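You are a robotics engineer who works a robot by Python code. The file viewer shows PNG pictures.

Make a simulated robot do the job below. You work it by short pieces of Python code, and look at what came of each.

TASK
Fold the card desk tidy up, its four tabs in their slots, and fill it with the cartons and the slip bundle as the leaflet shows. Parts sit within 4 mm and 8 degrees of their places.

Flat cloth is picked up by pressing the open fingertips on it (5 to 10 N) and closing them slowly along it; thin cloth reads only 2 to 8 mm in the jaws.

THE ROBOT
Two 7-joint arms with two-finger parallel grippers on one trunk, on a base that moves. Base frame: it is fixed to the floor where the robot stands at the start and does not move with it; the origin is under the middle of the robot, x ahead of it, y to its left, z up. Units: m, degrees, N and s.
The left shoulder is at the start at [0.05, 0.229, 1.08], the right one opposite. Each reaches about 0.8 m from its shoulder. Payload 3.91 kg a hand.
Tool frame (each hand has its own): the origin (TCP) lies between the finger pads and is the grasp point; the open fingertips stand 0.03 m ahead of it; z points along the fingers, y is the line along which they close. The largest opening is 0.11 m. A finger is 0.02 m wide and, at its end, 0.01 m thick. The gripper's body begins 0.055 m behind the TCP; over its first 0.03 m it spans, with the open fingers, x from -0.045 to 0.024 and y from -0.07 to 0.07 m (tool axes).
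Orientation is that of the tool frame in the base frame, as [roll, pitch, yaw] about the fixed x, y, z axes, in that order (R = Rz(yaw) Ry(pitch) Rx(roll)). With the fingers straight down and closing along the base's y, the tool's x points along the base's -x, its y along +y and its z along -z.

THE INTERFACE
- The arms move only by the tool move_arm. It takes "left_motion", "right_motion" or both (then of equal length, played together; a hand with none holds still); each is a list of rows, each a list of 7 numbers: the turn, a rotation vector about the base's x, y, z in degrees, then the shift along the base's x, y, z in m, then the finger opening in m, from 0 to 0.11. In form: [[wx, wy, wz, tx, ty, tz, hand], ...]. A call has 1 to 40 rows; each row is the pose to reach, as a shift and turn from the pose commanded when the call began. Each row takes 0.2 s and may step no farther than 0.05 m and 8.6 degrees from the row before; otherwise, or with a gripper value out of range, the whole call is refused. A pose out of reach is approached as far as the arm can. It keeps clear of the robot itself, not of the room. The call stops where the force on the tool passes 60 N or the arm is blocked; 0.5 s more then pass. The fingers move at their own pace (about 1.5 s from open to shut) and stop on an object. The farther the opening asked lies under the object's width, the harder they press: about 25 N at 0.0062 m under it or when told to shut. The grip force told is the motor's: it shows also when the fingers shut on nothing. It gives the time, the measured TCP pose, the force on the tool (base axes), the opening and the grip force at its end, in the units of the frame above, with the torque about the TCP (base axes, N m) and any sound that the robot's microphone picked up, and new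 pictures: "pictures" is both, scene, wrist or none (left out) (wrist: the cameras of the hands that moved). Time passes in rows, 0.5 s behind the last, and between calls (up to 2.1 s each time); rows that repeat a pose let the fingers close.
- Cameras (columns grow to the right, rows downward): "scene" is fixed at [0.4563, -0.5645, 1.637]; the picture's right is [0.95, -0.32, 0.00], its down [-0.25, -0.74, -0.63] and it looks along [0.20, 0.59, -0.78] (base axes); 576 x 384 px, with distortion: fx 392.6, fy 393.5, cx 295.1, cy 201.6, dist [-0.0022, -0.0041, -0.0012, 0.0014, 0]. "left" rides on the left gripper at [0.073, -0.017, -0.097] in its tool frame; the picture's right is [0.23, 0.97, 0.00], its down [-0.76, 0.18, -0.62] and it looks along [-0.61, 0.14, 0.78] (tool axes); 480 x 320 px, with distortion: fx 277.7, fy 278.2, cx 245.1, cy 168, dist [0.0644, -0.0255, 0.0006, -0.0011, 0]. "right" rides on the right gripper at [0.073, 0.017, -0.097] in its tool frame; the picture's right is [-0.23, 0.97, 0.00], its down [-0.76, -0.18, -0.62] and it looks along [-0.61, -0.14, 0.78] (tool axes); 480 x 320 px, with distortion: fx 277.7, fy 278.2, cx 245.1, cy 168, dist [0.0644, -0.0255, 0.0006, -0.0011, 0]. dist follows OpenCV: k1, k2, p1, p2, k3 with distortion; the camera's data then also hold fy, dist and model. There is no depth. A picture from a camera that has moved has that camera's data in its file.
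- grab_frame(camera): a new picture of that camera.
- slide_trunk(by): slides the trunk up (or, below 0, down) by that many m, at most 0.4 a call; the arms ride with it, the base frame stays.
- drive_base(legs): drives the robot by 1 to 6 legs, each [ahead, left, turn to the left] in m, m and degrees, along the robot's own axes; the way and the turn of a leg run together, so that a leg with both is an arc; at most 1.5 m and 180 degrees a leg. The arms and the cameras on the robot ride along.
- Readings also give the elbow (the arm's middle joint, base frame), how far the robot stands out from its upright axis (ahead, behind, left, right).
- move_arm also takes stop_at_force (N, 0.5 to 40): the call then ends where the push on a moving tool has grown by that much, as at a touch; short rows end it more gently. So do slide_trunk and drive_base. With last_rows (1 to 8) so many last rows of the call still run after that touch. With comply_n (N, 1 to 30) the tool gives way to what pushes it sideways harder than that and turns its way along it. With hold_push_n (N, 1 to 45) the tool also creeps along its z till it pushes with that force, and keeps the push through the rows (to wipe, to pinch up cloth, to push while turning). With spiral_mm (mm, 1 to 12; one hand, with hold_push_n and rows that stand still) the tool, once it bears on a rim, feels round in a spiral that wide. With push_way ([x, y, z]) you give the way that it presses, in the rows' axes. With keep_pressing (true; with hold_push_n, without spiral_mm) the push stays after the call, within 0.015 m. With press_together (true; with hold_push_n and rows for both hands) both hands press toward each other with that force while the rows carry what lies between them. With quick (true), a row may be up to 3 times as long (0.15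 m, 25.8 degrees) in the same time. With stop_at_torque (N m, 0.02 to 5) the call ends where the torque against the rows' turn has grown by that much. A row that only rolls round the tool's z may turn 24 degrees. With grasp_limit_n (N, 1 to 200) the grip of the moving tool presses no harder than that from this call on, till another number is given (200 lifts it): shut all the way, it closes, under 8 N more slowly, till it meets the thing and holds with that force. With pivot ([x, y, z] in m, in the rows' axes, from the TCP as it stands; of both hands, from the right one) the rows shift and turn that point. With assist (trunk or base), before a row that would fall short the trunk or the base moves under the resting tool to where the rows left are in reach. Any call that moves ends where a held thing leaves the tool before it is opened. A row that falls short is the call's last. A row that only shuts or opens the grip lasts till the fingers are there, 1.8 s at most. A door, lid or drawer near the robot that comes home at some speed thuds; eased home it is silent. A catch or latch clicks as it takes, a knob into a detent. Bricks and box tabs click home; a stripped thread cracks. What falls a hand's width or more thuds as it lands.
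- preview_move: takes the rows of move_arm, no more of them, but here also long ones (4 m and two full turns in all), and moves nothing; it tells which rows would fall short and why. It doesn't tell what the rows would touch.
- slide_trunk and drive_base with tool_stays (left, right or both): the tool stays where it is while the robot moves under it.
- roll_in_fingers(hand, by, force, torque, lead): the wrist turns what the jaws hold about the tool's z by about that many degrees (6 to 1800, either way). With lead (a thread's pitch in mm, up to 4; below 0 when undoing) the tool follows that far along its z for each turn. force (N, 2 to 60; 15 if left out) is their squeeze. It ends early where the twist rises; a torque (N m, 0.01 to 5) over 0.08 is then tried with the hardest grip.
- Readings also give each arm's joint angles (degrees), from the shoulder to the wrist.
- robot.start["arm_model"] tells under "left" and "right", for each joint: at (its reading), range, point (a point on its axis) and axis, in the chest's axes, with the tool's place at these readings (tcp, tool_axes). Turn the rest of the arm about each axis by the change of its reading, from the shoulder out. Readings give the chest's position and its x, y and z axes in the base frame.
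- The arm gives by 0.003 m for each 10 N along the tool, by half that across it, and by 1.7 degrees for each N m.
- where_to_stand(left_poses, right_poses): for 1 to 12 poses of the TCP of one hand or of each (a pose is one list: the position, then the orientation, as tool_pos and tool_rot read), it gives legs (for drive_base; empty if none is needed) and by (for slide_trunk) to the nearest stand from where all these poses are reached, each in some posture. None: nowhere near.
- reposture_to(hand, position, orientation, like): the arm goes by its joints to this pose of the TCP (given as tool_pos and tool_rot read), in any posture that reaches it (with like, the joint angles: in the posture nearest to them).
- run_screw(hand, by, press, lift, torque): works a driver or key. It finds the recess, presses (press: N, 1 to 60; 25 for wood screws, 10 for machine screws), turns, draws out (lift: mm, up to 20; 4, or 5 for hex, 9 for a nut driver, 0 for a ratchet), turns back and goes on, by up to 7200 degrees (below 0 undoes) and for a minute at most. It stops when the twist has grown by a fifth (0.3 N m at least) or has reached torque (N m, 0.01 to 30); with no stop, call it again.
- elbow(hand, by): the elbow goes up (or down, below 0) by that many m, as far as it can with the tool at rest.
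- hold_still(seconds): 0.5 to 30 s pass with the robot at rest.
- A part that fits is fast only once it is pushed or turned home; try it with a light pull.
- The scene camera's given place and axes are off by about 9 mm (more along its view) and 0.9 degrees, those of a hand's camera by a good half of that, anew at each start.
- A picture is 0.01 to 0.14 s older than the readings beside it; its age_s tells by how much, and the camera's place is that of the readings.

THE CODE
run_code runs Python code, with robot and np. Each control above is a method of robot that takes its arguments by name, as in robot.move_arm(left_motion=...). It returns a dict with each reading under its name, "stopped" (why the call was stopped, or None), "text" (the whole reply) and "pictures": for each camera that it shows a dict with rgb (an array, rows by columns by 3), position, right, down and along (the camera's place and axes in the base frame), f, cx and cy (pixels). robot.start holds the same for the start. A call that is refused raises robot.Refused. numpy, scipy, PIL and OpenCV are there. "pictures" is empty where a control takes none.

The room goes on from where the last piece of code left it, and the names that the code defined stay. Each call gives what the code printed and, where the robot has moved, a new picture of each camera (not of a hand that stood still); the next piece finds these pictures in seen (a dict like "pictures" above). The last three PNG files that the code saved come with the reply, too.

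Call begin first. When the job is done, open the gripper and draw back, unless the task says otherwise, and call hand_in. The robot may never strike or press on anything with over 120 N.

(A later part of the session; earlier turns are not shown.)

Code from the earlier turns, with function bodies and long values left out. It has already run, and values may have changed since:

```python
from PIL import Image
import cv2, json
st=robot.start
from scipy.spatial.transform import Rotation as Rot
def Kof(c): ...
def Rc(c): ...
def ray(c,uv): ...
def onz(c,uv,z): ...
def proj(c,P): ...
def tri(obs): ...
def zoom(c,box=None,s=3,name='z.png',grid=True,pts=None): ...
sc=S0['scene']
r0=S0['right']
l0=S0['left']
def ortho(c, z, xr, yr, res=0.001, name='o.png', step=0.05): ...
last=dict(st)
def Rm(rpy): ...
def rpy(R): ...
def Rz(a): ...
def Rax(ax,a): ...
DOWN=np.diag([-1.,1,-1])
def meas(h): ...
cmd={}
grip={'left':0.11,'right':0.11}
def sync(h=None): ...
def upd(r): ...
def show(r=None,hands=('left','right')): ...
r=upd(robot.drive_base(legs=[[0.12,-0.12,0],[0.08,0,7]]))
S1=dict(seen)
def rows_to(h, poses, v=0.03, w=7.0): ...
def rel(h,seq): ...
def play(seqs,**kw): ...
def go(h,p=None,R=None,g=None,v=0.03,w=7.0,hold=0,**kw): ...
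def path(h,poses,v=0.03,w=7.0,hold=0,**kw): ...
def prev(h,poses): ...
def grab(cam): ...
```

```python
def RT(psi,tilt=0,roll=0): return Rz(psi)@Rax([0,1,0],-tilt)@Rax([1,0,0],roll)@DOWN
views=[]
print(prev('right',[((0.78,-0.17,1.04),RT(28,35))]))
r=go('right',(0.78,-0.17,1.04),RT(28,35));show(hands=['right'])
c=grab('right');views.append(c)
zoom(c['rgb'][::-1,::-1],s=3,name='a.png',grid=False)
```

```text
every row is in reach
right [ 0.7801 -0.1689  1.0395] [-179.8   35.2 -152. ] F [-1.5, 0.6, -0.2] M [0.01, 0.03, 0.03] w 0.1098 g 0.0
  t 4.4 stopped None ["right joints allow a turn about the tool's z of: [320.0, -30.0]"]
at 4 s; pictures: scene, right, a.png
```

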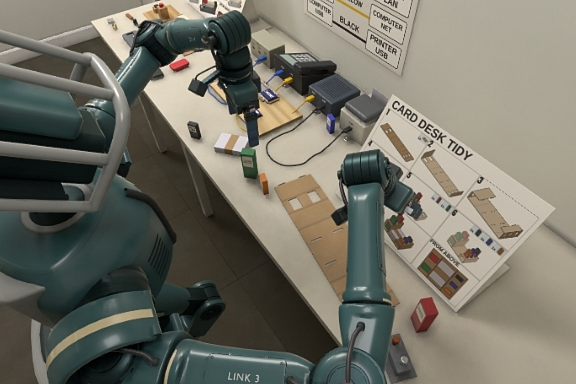

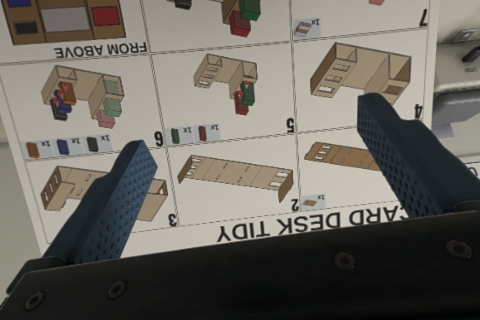

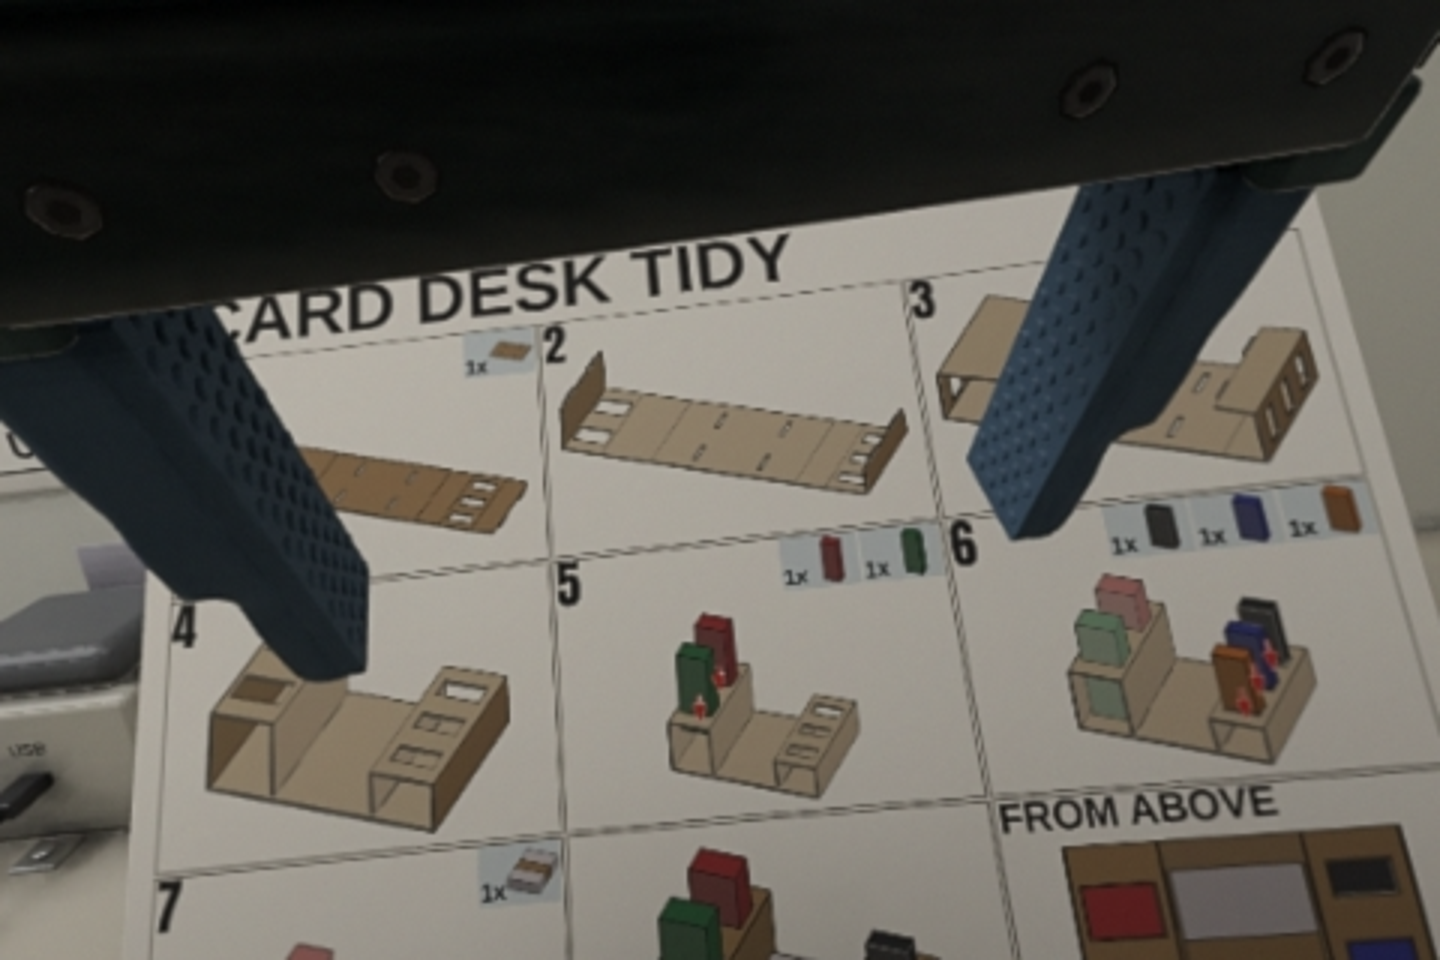

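```python
r=go('right',(0.79,-0.19,0.95),RT(28,22));show(hands=['right'])
c=grab('right');views.append(c)
zoom(c['rgb'][::-1,::-1],s=3,name='a.png',grid=False)
r=go('right',(0.755,-0.07,0.95),RT(28,22));show(hands=['right'])
c=grab('right');views.append(c)
zoom(c['rgb'][::-1,::-1],s=3,name='b.png',grid=False)
```

```text
right [ 0.7898 -0.1912  0.9485] [ 179.7   22.1 -152.1] F [-0.6, -0.2, -0.7] M [-0.02, 0.0, -0.01] w 0.1098 g 0.0
  t 5.7 stopped None ["right joints allow a turn about the tool's z of: [320.0, -20.0]"]
right [ 0.7542 -0.0703  0.9487] [ 179.9   22.1 -152.2] F [1.0, -0.1, 1.4] M [-0.01, 0.03, 0.02] w 0.1098 g 0.1
  t 7.1 stopped None ["right joints allow a turn about the tool's z of: [340.0, -30.0]"]
at 7 s; pictures: scene, right, a.png, b.png
```

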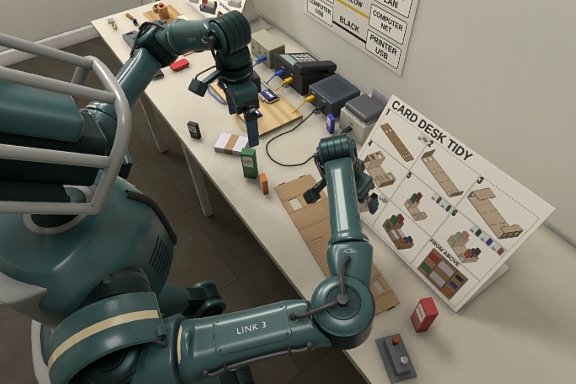

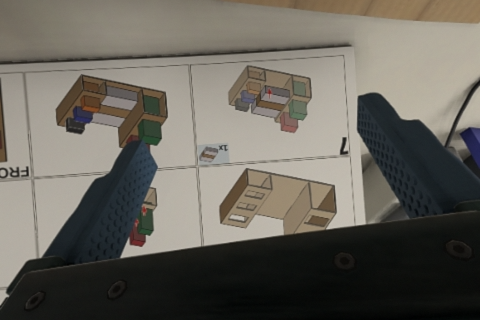

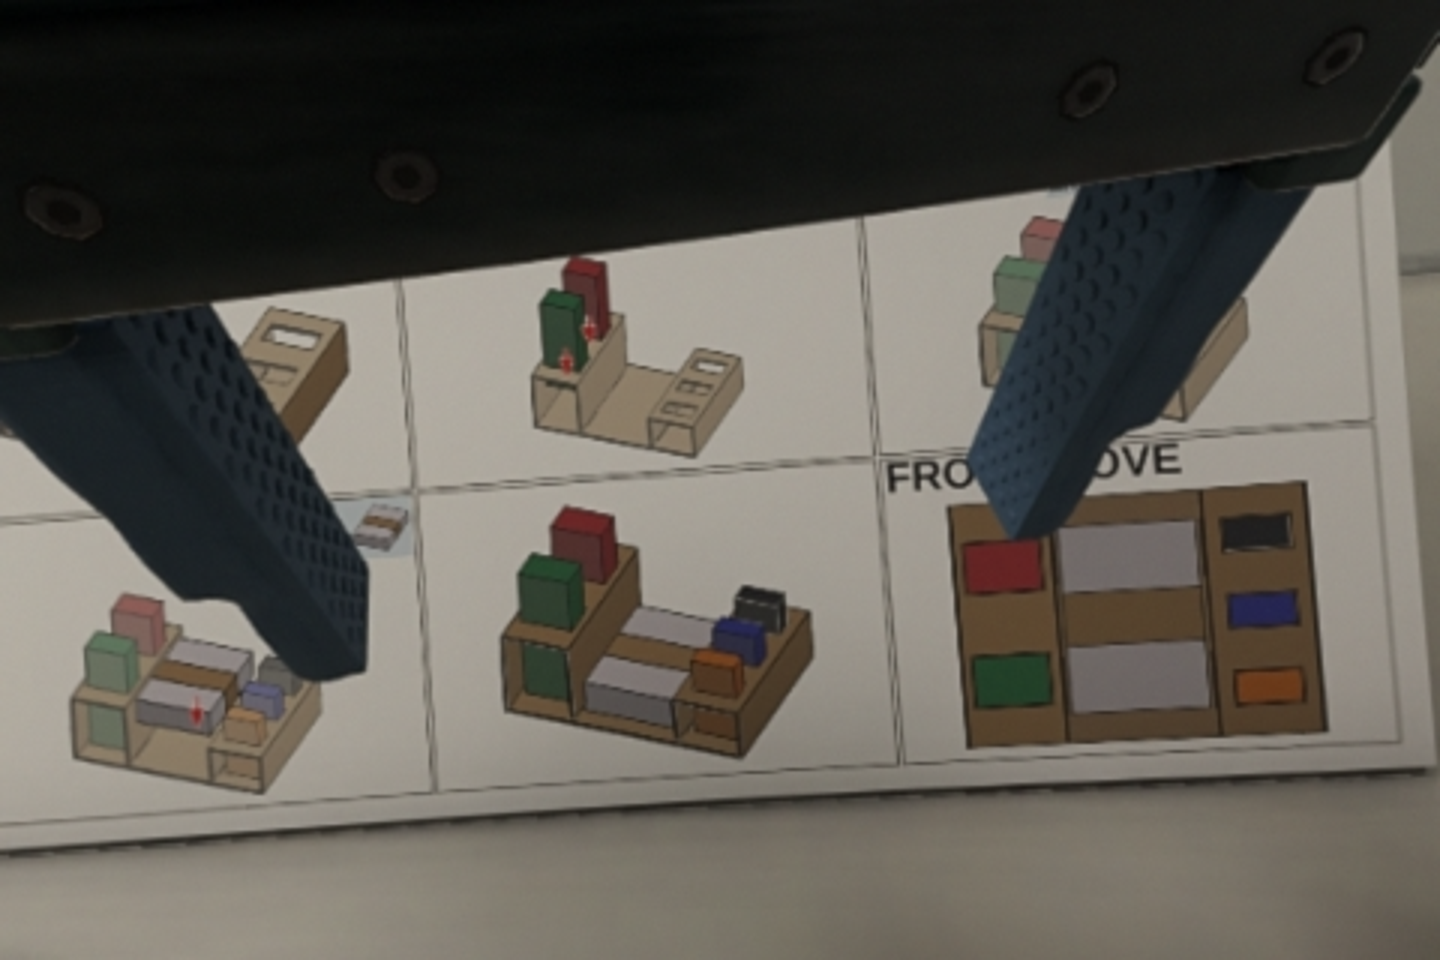

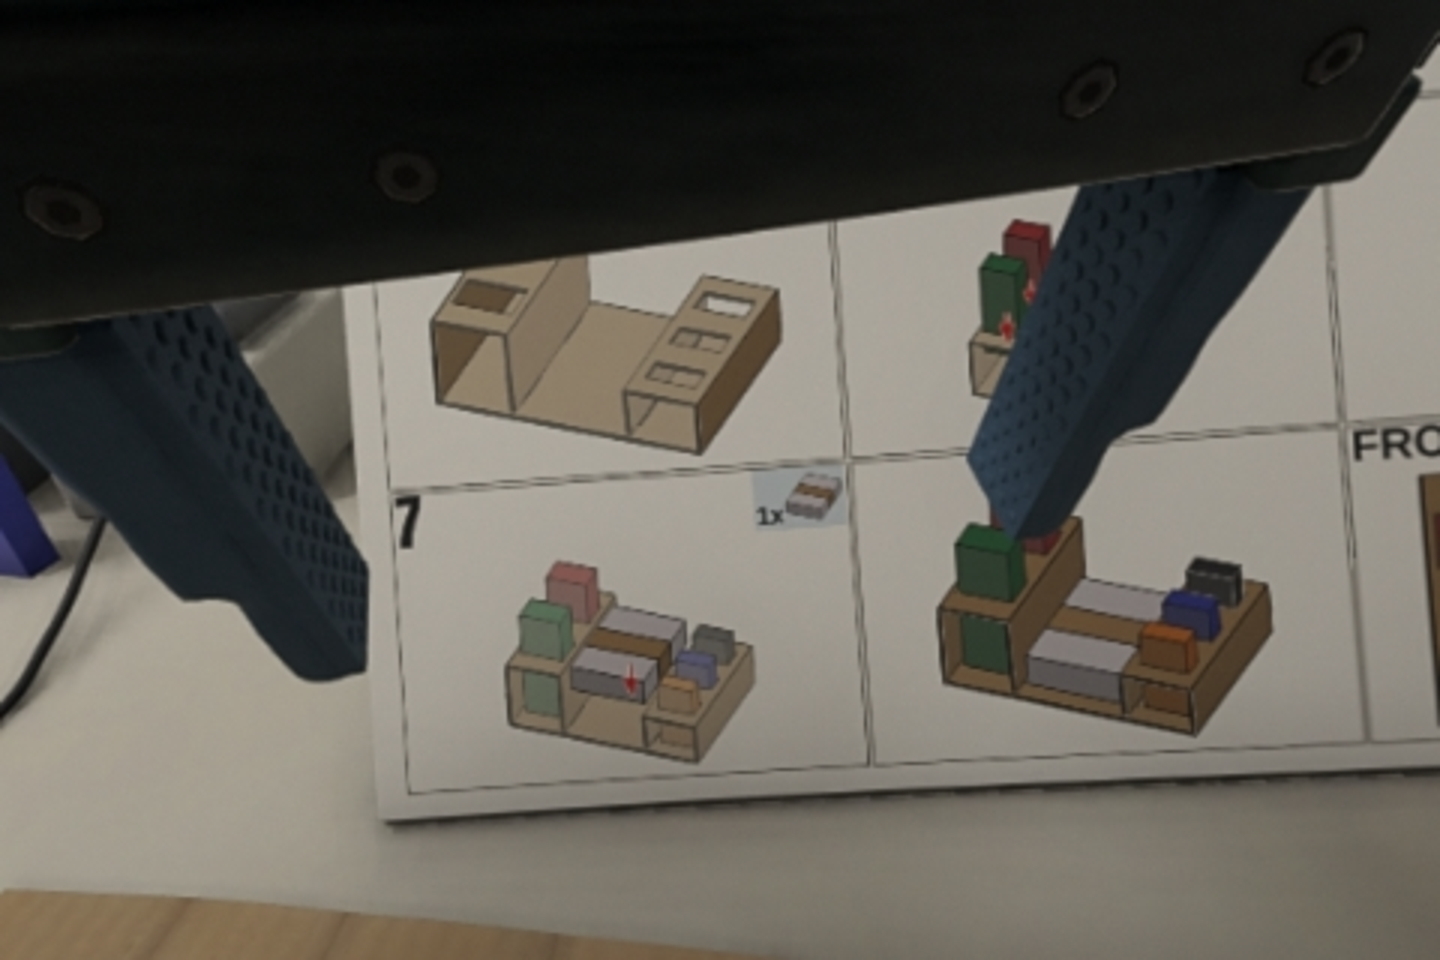

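```python
VR=[]
for i,(p,R) in enumerate([((0.70,-0.10,0.95),RT(15,0)),((0.70,-0.22,0.93),RT(15,-10)),((0.675,-0.25,0.885),RT(15,15))]):
    r=go('right',p,R,hold=1);show(hands=['right'])
    c=grab('right');VR.append(c)
    zoom(c,s=3,name='abc'[i]+'.png')
```

```text
right [ 0.6987 -0.0999  0.9499] [ 180.     0.1 -164.9] F [0.8, -1.0, -0.3] M [-0.01, -0.02, 0.0] w 0.1098 g 0.0
  t 8.3 stopped None ["right joints allow a turn about the tool's z of: [300.0, -40.0]"]
right [ 0.7011 -0.2194  0.9311] [ 179.8   -9.9 -164.8] F [0.1, 0.1, -0.6] M [-0.03, 0.01, -0.03] w 0.1098 g 0.1
  t 9.7 stopped None ["right joints allow a turn about the tool's z of: [310.0, -30.0]"]
right [ 0.6751 -0.2504  0.8849] [-180.    15.2 -164.7] F [-0.5, -1.2, 0.0] M [0.0, -0.02, 0.0] w 0.1098 g 0.2
  t 10.9 stopped None ["right joints allow a turn about the tool's z of: [300.0, -50.0]"]
at 11 s; pictures: scene, right, a.png, b.png, c.png
```

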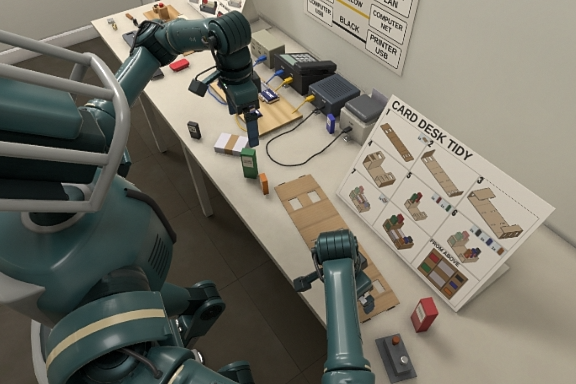

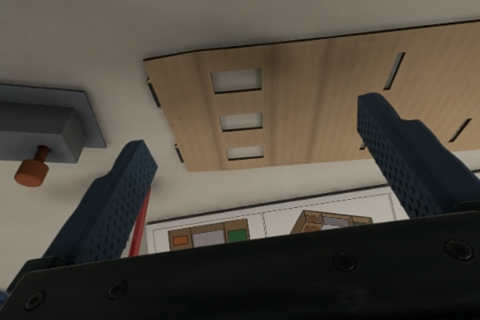

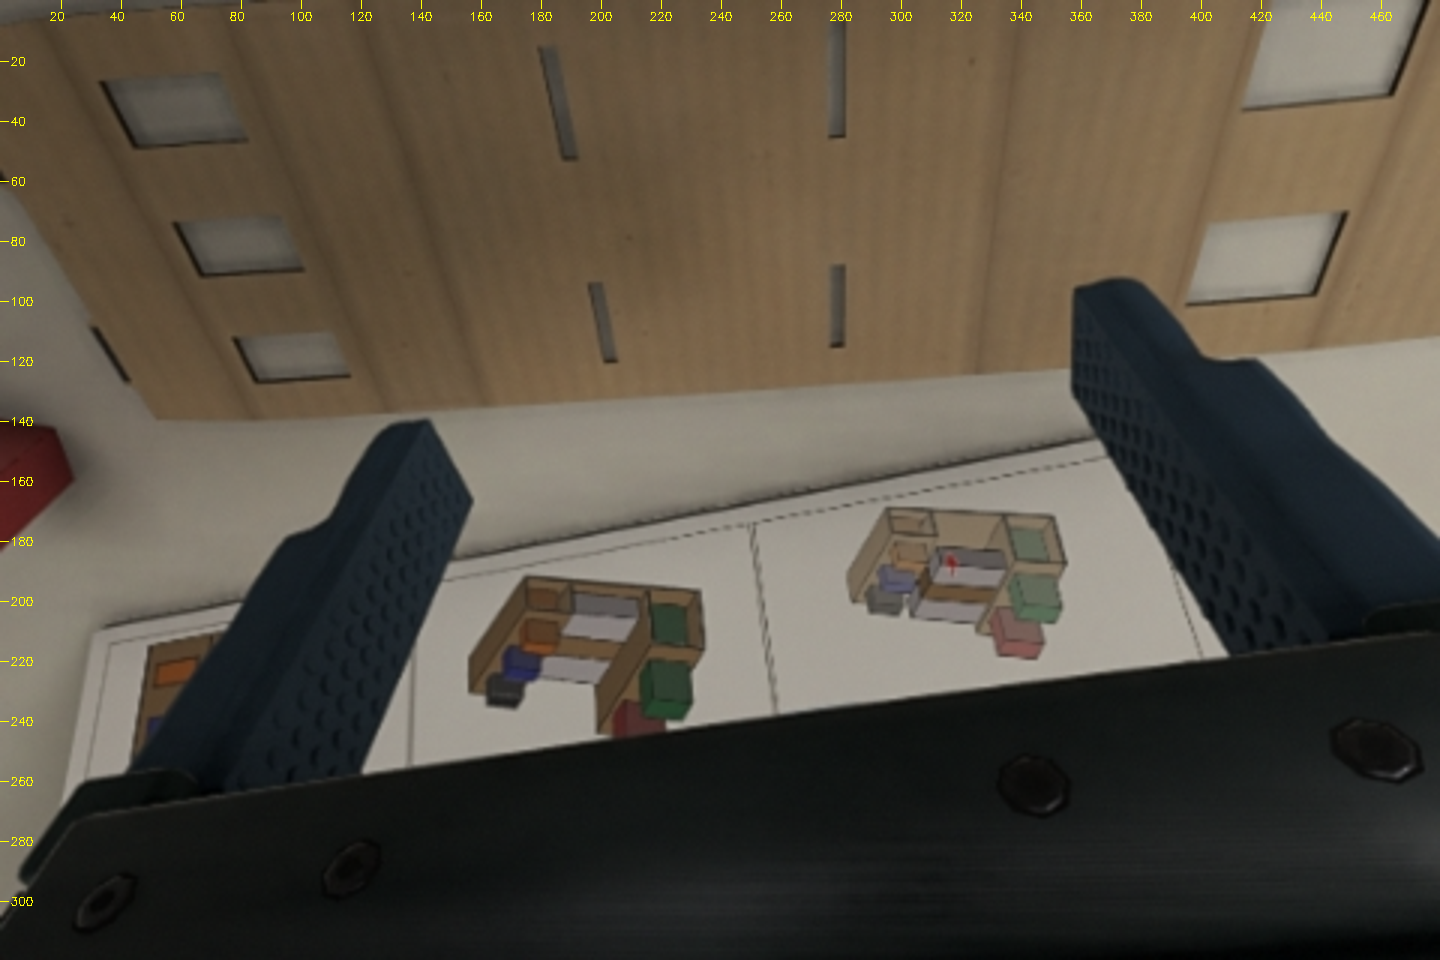

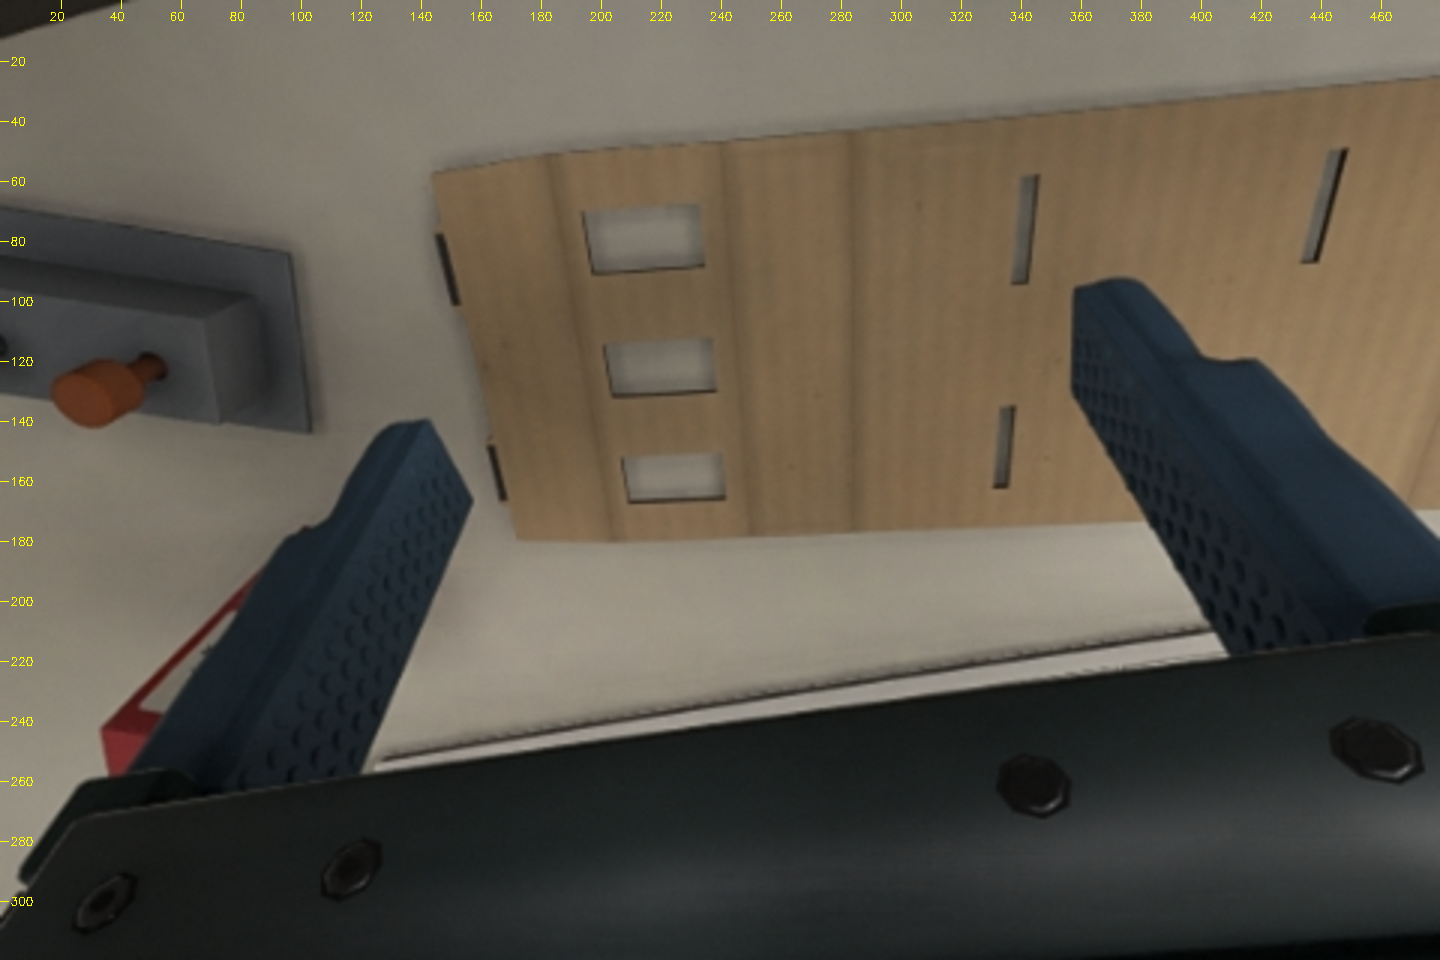

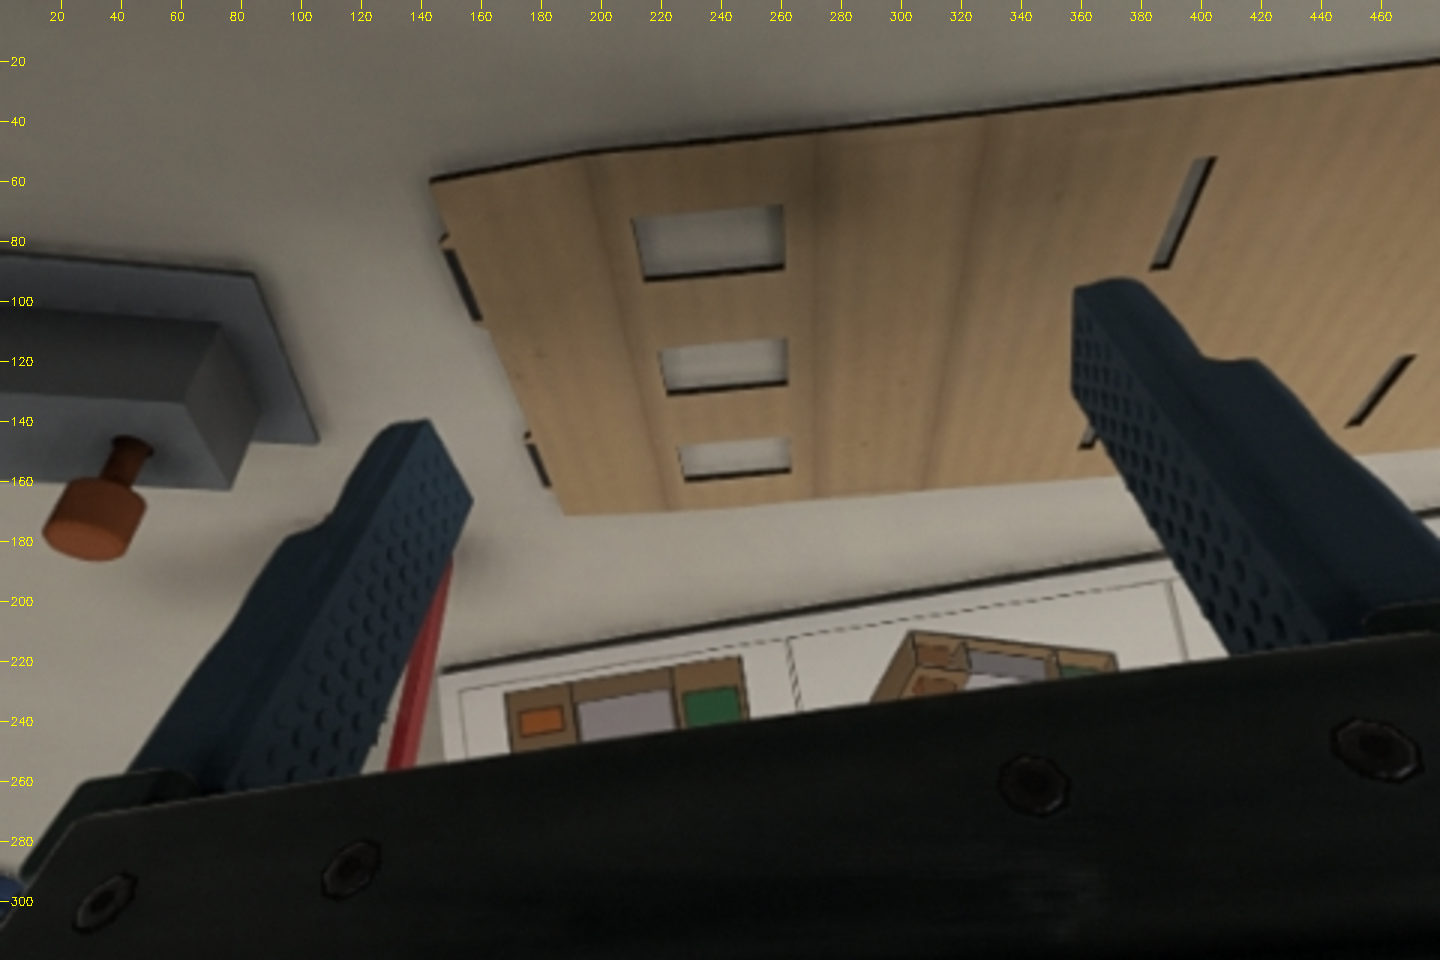

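```python
def sheet(cs,name,s=1,cols=3):
    ims=[c['rgb'] if isinstance(c,dict) else c for c in cs]
    while len(ims)%cols: ims.append(np.zeros_like(ims[0]))
    o=np.vstack([np.hstack(ims[i:i+cols]) for i in range(0,len(ims),cols)])
    Image.fromarray(o).resize((int(o.shape[1]*s),int(o.shape[0]*s)),Image.BICUBIC).save(name)
P=[((0.70,-0.20,0.95),RT(-30,0)),((0.715,-0.17,0.94),RT(-65,0)),((0.68,-0.17,0.98),RT(5,-15)),((0.70,-0.13,0.90),RT(10,0,20)),((0.70,-0.19,0.90),RT(10,0,-20)),((0.70,-0.17,0.95),RT(50,0))]
for p,R in P:
    t=prev('right',[(p,R)])
    if not t.startswith('every'): print(p,t);continue
    r=go('right',p,R,hold=1);show(hands=['right'])
    VR.append(grab('right'))
sheet(VR,'a.png')
```

```text
right [ 0.6978 -0.2002  0.9509] [180.   -0.1 149.8] F [0.5, -1.0, 0.1] M [-0.01, -0.02, 0.02] w 0.1098 g 0.1
  t 12.8 stopped None ["right joints allow a turn about the tool's z of: [260.0, -80.0]"]
right [ 0.7146 -0.1687  0.9399] [179.9   0.3 115. ] F [-0.4, 0.1, -0.6] M [-0.03, 0.0, 0.03] w 0.1098 g 0.0
  t 14.2 stopped None ["right joints allow a turn about the tool's z of: [220.0, -120.0]"]
right [ 0.6801 -0.1693  0.9793] [-179.9  -15.  -175.1] F [-0.7, -1.1, 0.2] M [-0.04, 0.02, -0.02] w 0.1098 g 0.1
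  t 17.0 stopped None ["right joints allow a turn about the tool's z of: [310.0, -50.0]"]
right [ 0.7    -0.1305  0.9005] [ 160.    -0.1 -170. ] F [0.2, 0.0, 0.1] M [0.0, 0.06, 0.0] w 0.1098 g 0.0
  t 18.4 stopped None ["right joints allow a turn about the tool's z of: [330.0, -40.0]"]
right [ 0.6998 -0.1899  0.9002] [-160.2   -0.1 -169.9] F [0.0, -0.7, 0.1] M [0.02, 0.01, 0.02] w 0.1098 g 0.0
  t 20.9 stopped None ["right joints allow a turn about the tool's z of: [290.0, -50.0]"]
right [ 0.6992 -0.1703  0.9481] [ 179.9    0.2 -130. ] F [0.4, -0.6, 0.4] M [0.01, 0.02, -0.01] w 0.1098 g 0.0
  t 22.7 stopped None ["right joints allow a turn about the tool's z of: [340.0, -10.0]"]
at 23 s; pictures: scene, right, a.png
```

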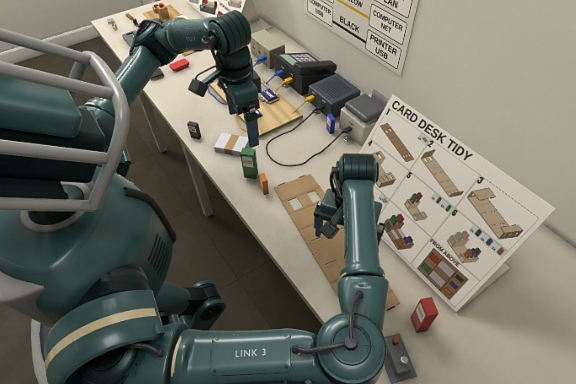

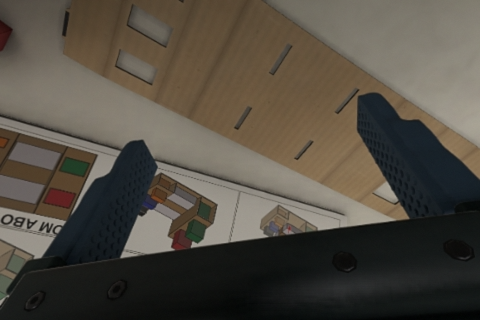

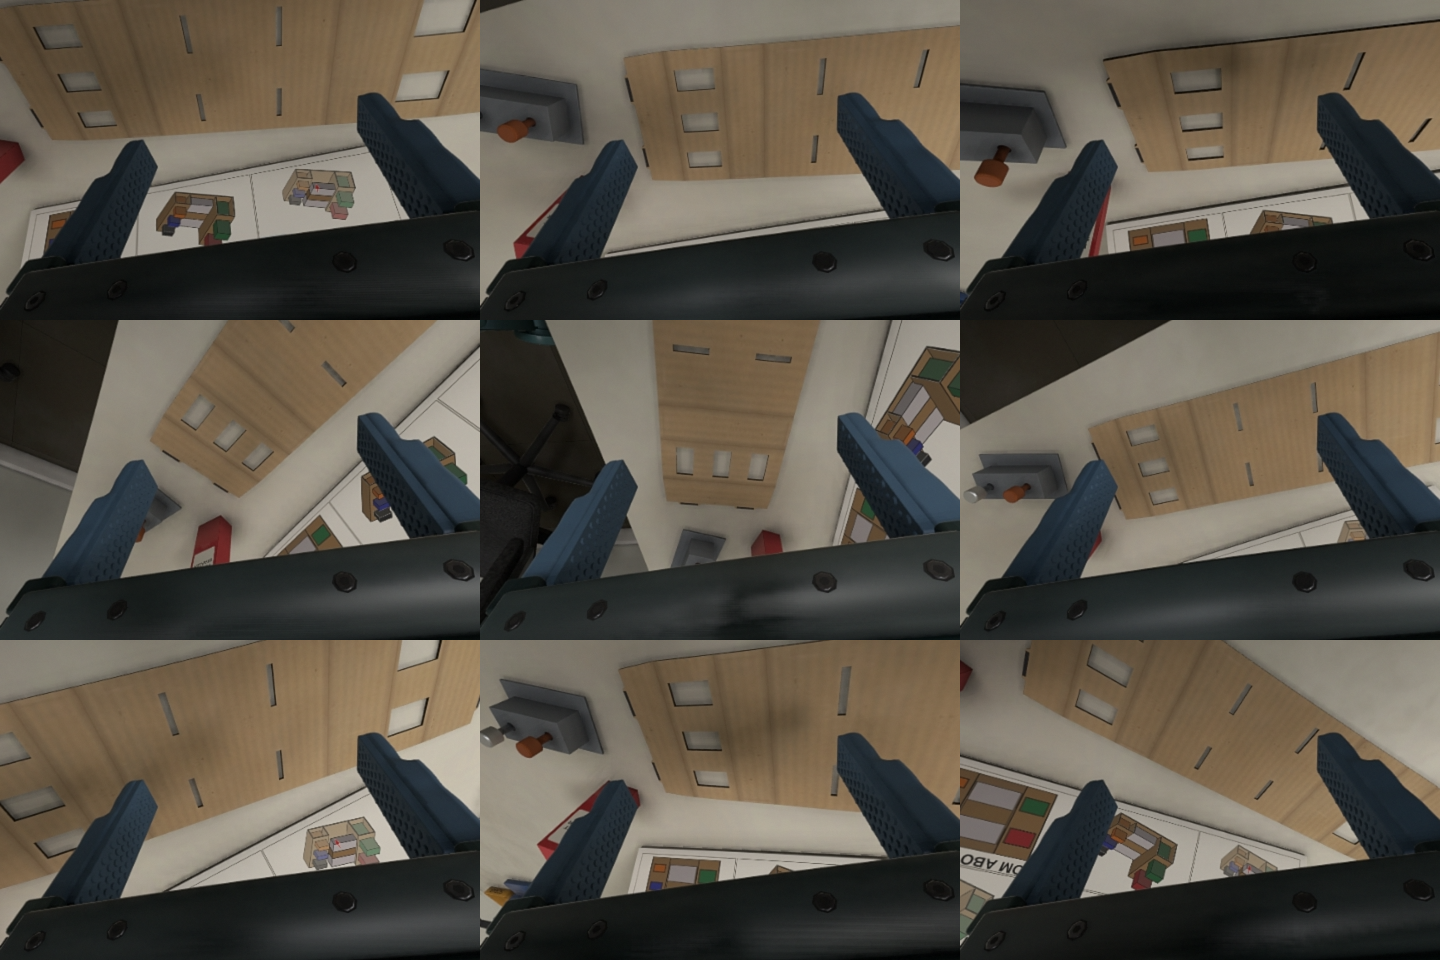

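```python
r=go('right',(0.60,-0.36,1.02),RT(7,0));show(hands=['right'])
VL=[]
P=[((0.66,0.04,0.97),RT(0,-5)),((0.66,0.06,0.93),RT(0,-10)),((0.65,0.05,0.90),RT(0,15)),((0.67,0.02,0.95),RT(45,0)),((0.68,0.0,0.94),RT(80,0)),((0.67,-0.02,0.91),RT(5,0,-20)),((0.67,0.04,0.92),RT(5,0,20)),((0.67,0.03,0.95),RT(-35,0)),((0.68,-0.10,0.97),RT(-5,-8))]
for p,R in P:
    t=prev('left',[(p,R)])
    if not t.startswith('every'): print(p,t);continue
    r=go('left',p,R,hold=1);show(hands=['left'])
    VL.append(grab('left'))
sheet(VL,'a.png')
```

```text
right [ 0.5987 -0.3573  1.0191] [ 179.9    0.  -172.9] F [-0.5, 0.3, -0.1] M [0.01, -0.01, 0.0] w 0.1098 g 0.0
  t 24.9 stopped None ["right joints allow a turn about the tool's z of: [300.0, -40.0]"]
left [0.6616 0.041  0.9706] [-180.    -5.  -179.6] F [0.4, 0.7, -0.6] M [0.01, -0.02, 0.02] w 0.1101 g 0.0
  t 26.6 stopped None ["left joints allow a turn about the tool's z of: [40.0, -320.0]"]
left [0.6624 0.06   0.9308] [-179.9  -10.   180. ] F [0.1, -1.0, 0.7] M [0.0, 0.03, 0.02] w 0.1101 g 0.0
  t 27.7 stopped None ["left joints allow a turn about the tool's z of: [40.0, -320.0]"]
left [0.6504 0.0491 0.901 ] [-180.    15.1 -179.8] F [-0.6, -0.2, -0.3] M [0.0, 0.06, 0.02] w 0.1101 g 0.0
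  t 29.0 stopped None ["left joints allow a turn about the tool's z of: [60.0, -290.0]"]
left [0.6694 0.0206 0.9512] [ 180.    -0.1 -134.8] F [0.2, -0.3, -0.1] M [0.01, 0.01, 0.0] w 0.1101 g 0.0
  t 31.0 stopped None ["left joints allow a turn about the tool's z of: [90.0, -250.0]"]
left [ 0.6799 -0.0001  0.9426] [ 179.8   -0.1 -100.1] F [0.0, 0.7, -0.9] M [0.02, 0.0, 0.01] w 0.1101 g 0.0
  t 32.5 stopped None ["left joints allow a turn about the tool's z of: [130.0, -220.0]"]
left [ 0.6706 -0.0199  0.9109] [-159.9    0.  -174.9] F [0.1, -0.1, -0.2] M [-0.03, -0.01, 0.01] w 0.1101 g 0.1
  t 35.3 stopped None ["left joints allow a turn about the tool's z of: [50.0, -320.0]"]
left [0.6693 0.04   0.921 ] [ 159.9    0.1 -174.9] F [-0.5, 0.1, -0.4] M [0.0, 0.04, 0.01] w 0.1101 g 0.1
  t 37.5 stopped None ["left joints allow a turn about the tool's z of: [50.0, -290.0]"]
left [0.6688 0.0297 0.951 ] [-179.8    0.3  145.2] F [-0.5, -0.5, -0.2] M [-0.01, 0.03, 0.02] w 0.1101 g 0.1
  t 39.4 stopped None ["left joints allow a turn about the tool's z of: [10.0, -350.0]"]
left [ 0.6796 -0.1002  0.9714] [179.8  -8.1 175.3] F [-0.4, 0.3, 0.6] M [-0.02, -0.02, 0.02] w 0.1101 g 0.1
  t 41.0 stopped None ["left joints allow a turn about the tool's z of: [40.0, -320.0]"]
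at 41 s; pictures: scene, right, left, a.png
```

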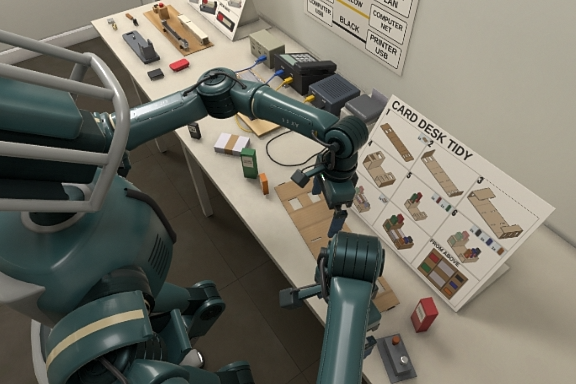

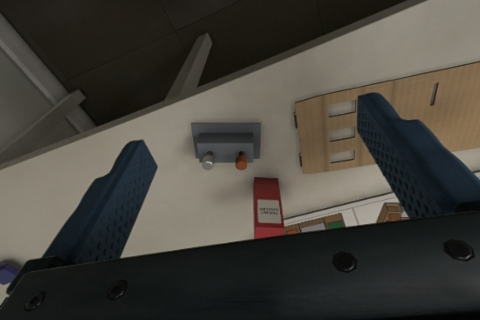

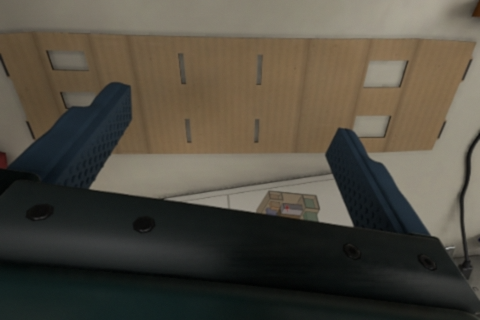

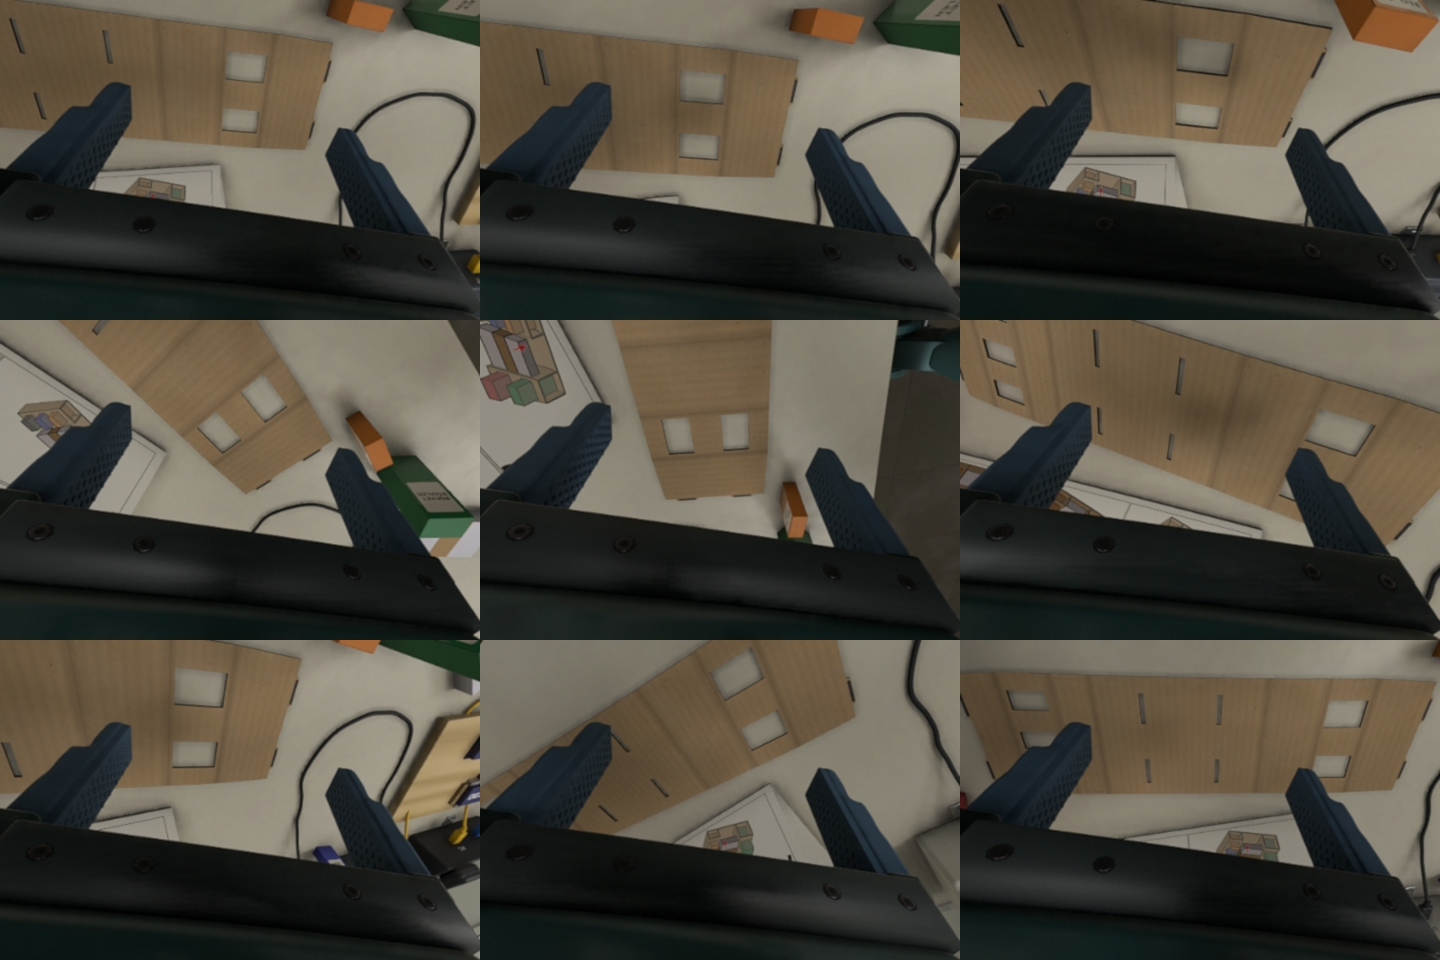

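```python
print(tri([(VR[0],(196,94)),(VR[1],(333,135)),(VR[5],(284.5,143))]))
print(tri([(VR[0],(58,74)),(VR[1],(201,114.3)),(VR[2],(219,116.3))]))
print(tri([(VR[0],(86,127.3)),(VR[1],(209,167)),(VR[2],(228,160))]))
print(tri([(VR[0],(52,139.5)),(VR[1],(172,179.5)),(VR[2],(188,171.3))]))
_=ortho(VL[8],0.816,(0.58,0.82),(-0.34,0.17),res=0.00035,name='a.png',step=0.02)
_=ortho(VR[5],0.816,(0.58,0.82),(-0.34,0.17),res=0.00035,name='b.png',step=0.02)
_=ortho(VL[0],0.816,(0.58,0.82),(-0.34,0.17),res=0.00035,name='c.png',step=0.02)
```

```text
(array([ 0.7353, -0.1454,  0.8011]), [array([-0.9, -0. ]), array([-0.7, -0.1]), array([ 1.3, -0.2])])
(array([ 0.7224, -0.2638,  0.8014]), [array([-1.1,  0.3]), array([0.2, 0.7]), array([ 0.7, -1.3])])
(array([ 0.7756, -0.2577,  0.8012]), [array([-1.2,  0.3]), array([0.6, 0.7]), array([ 0.4, -1.2])])
(array([ 0.7912, -0.2954,  0.8019]), [array([-0.9,  0.5]), array([0.4, 0.2]), array([ 0.3, -0.8])])
at 41 s; pictures: a.png, b.png, c.png
```

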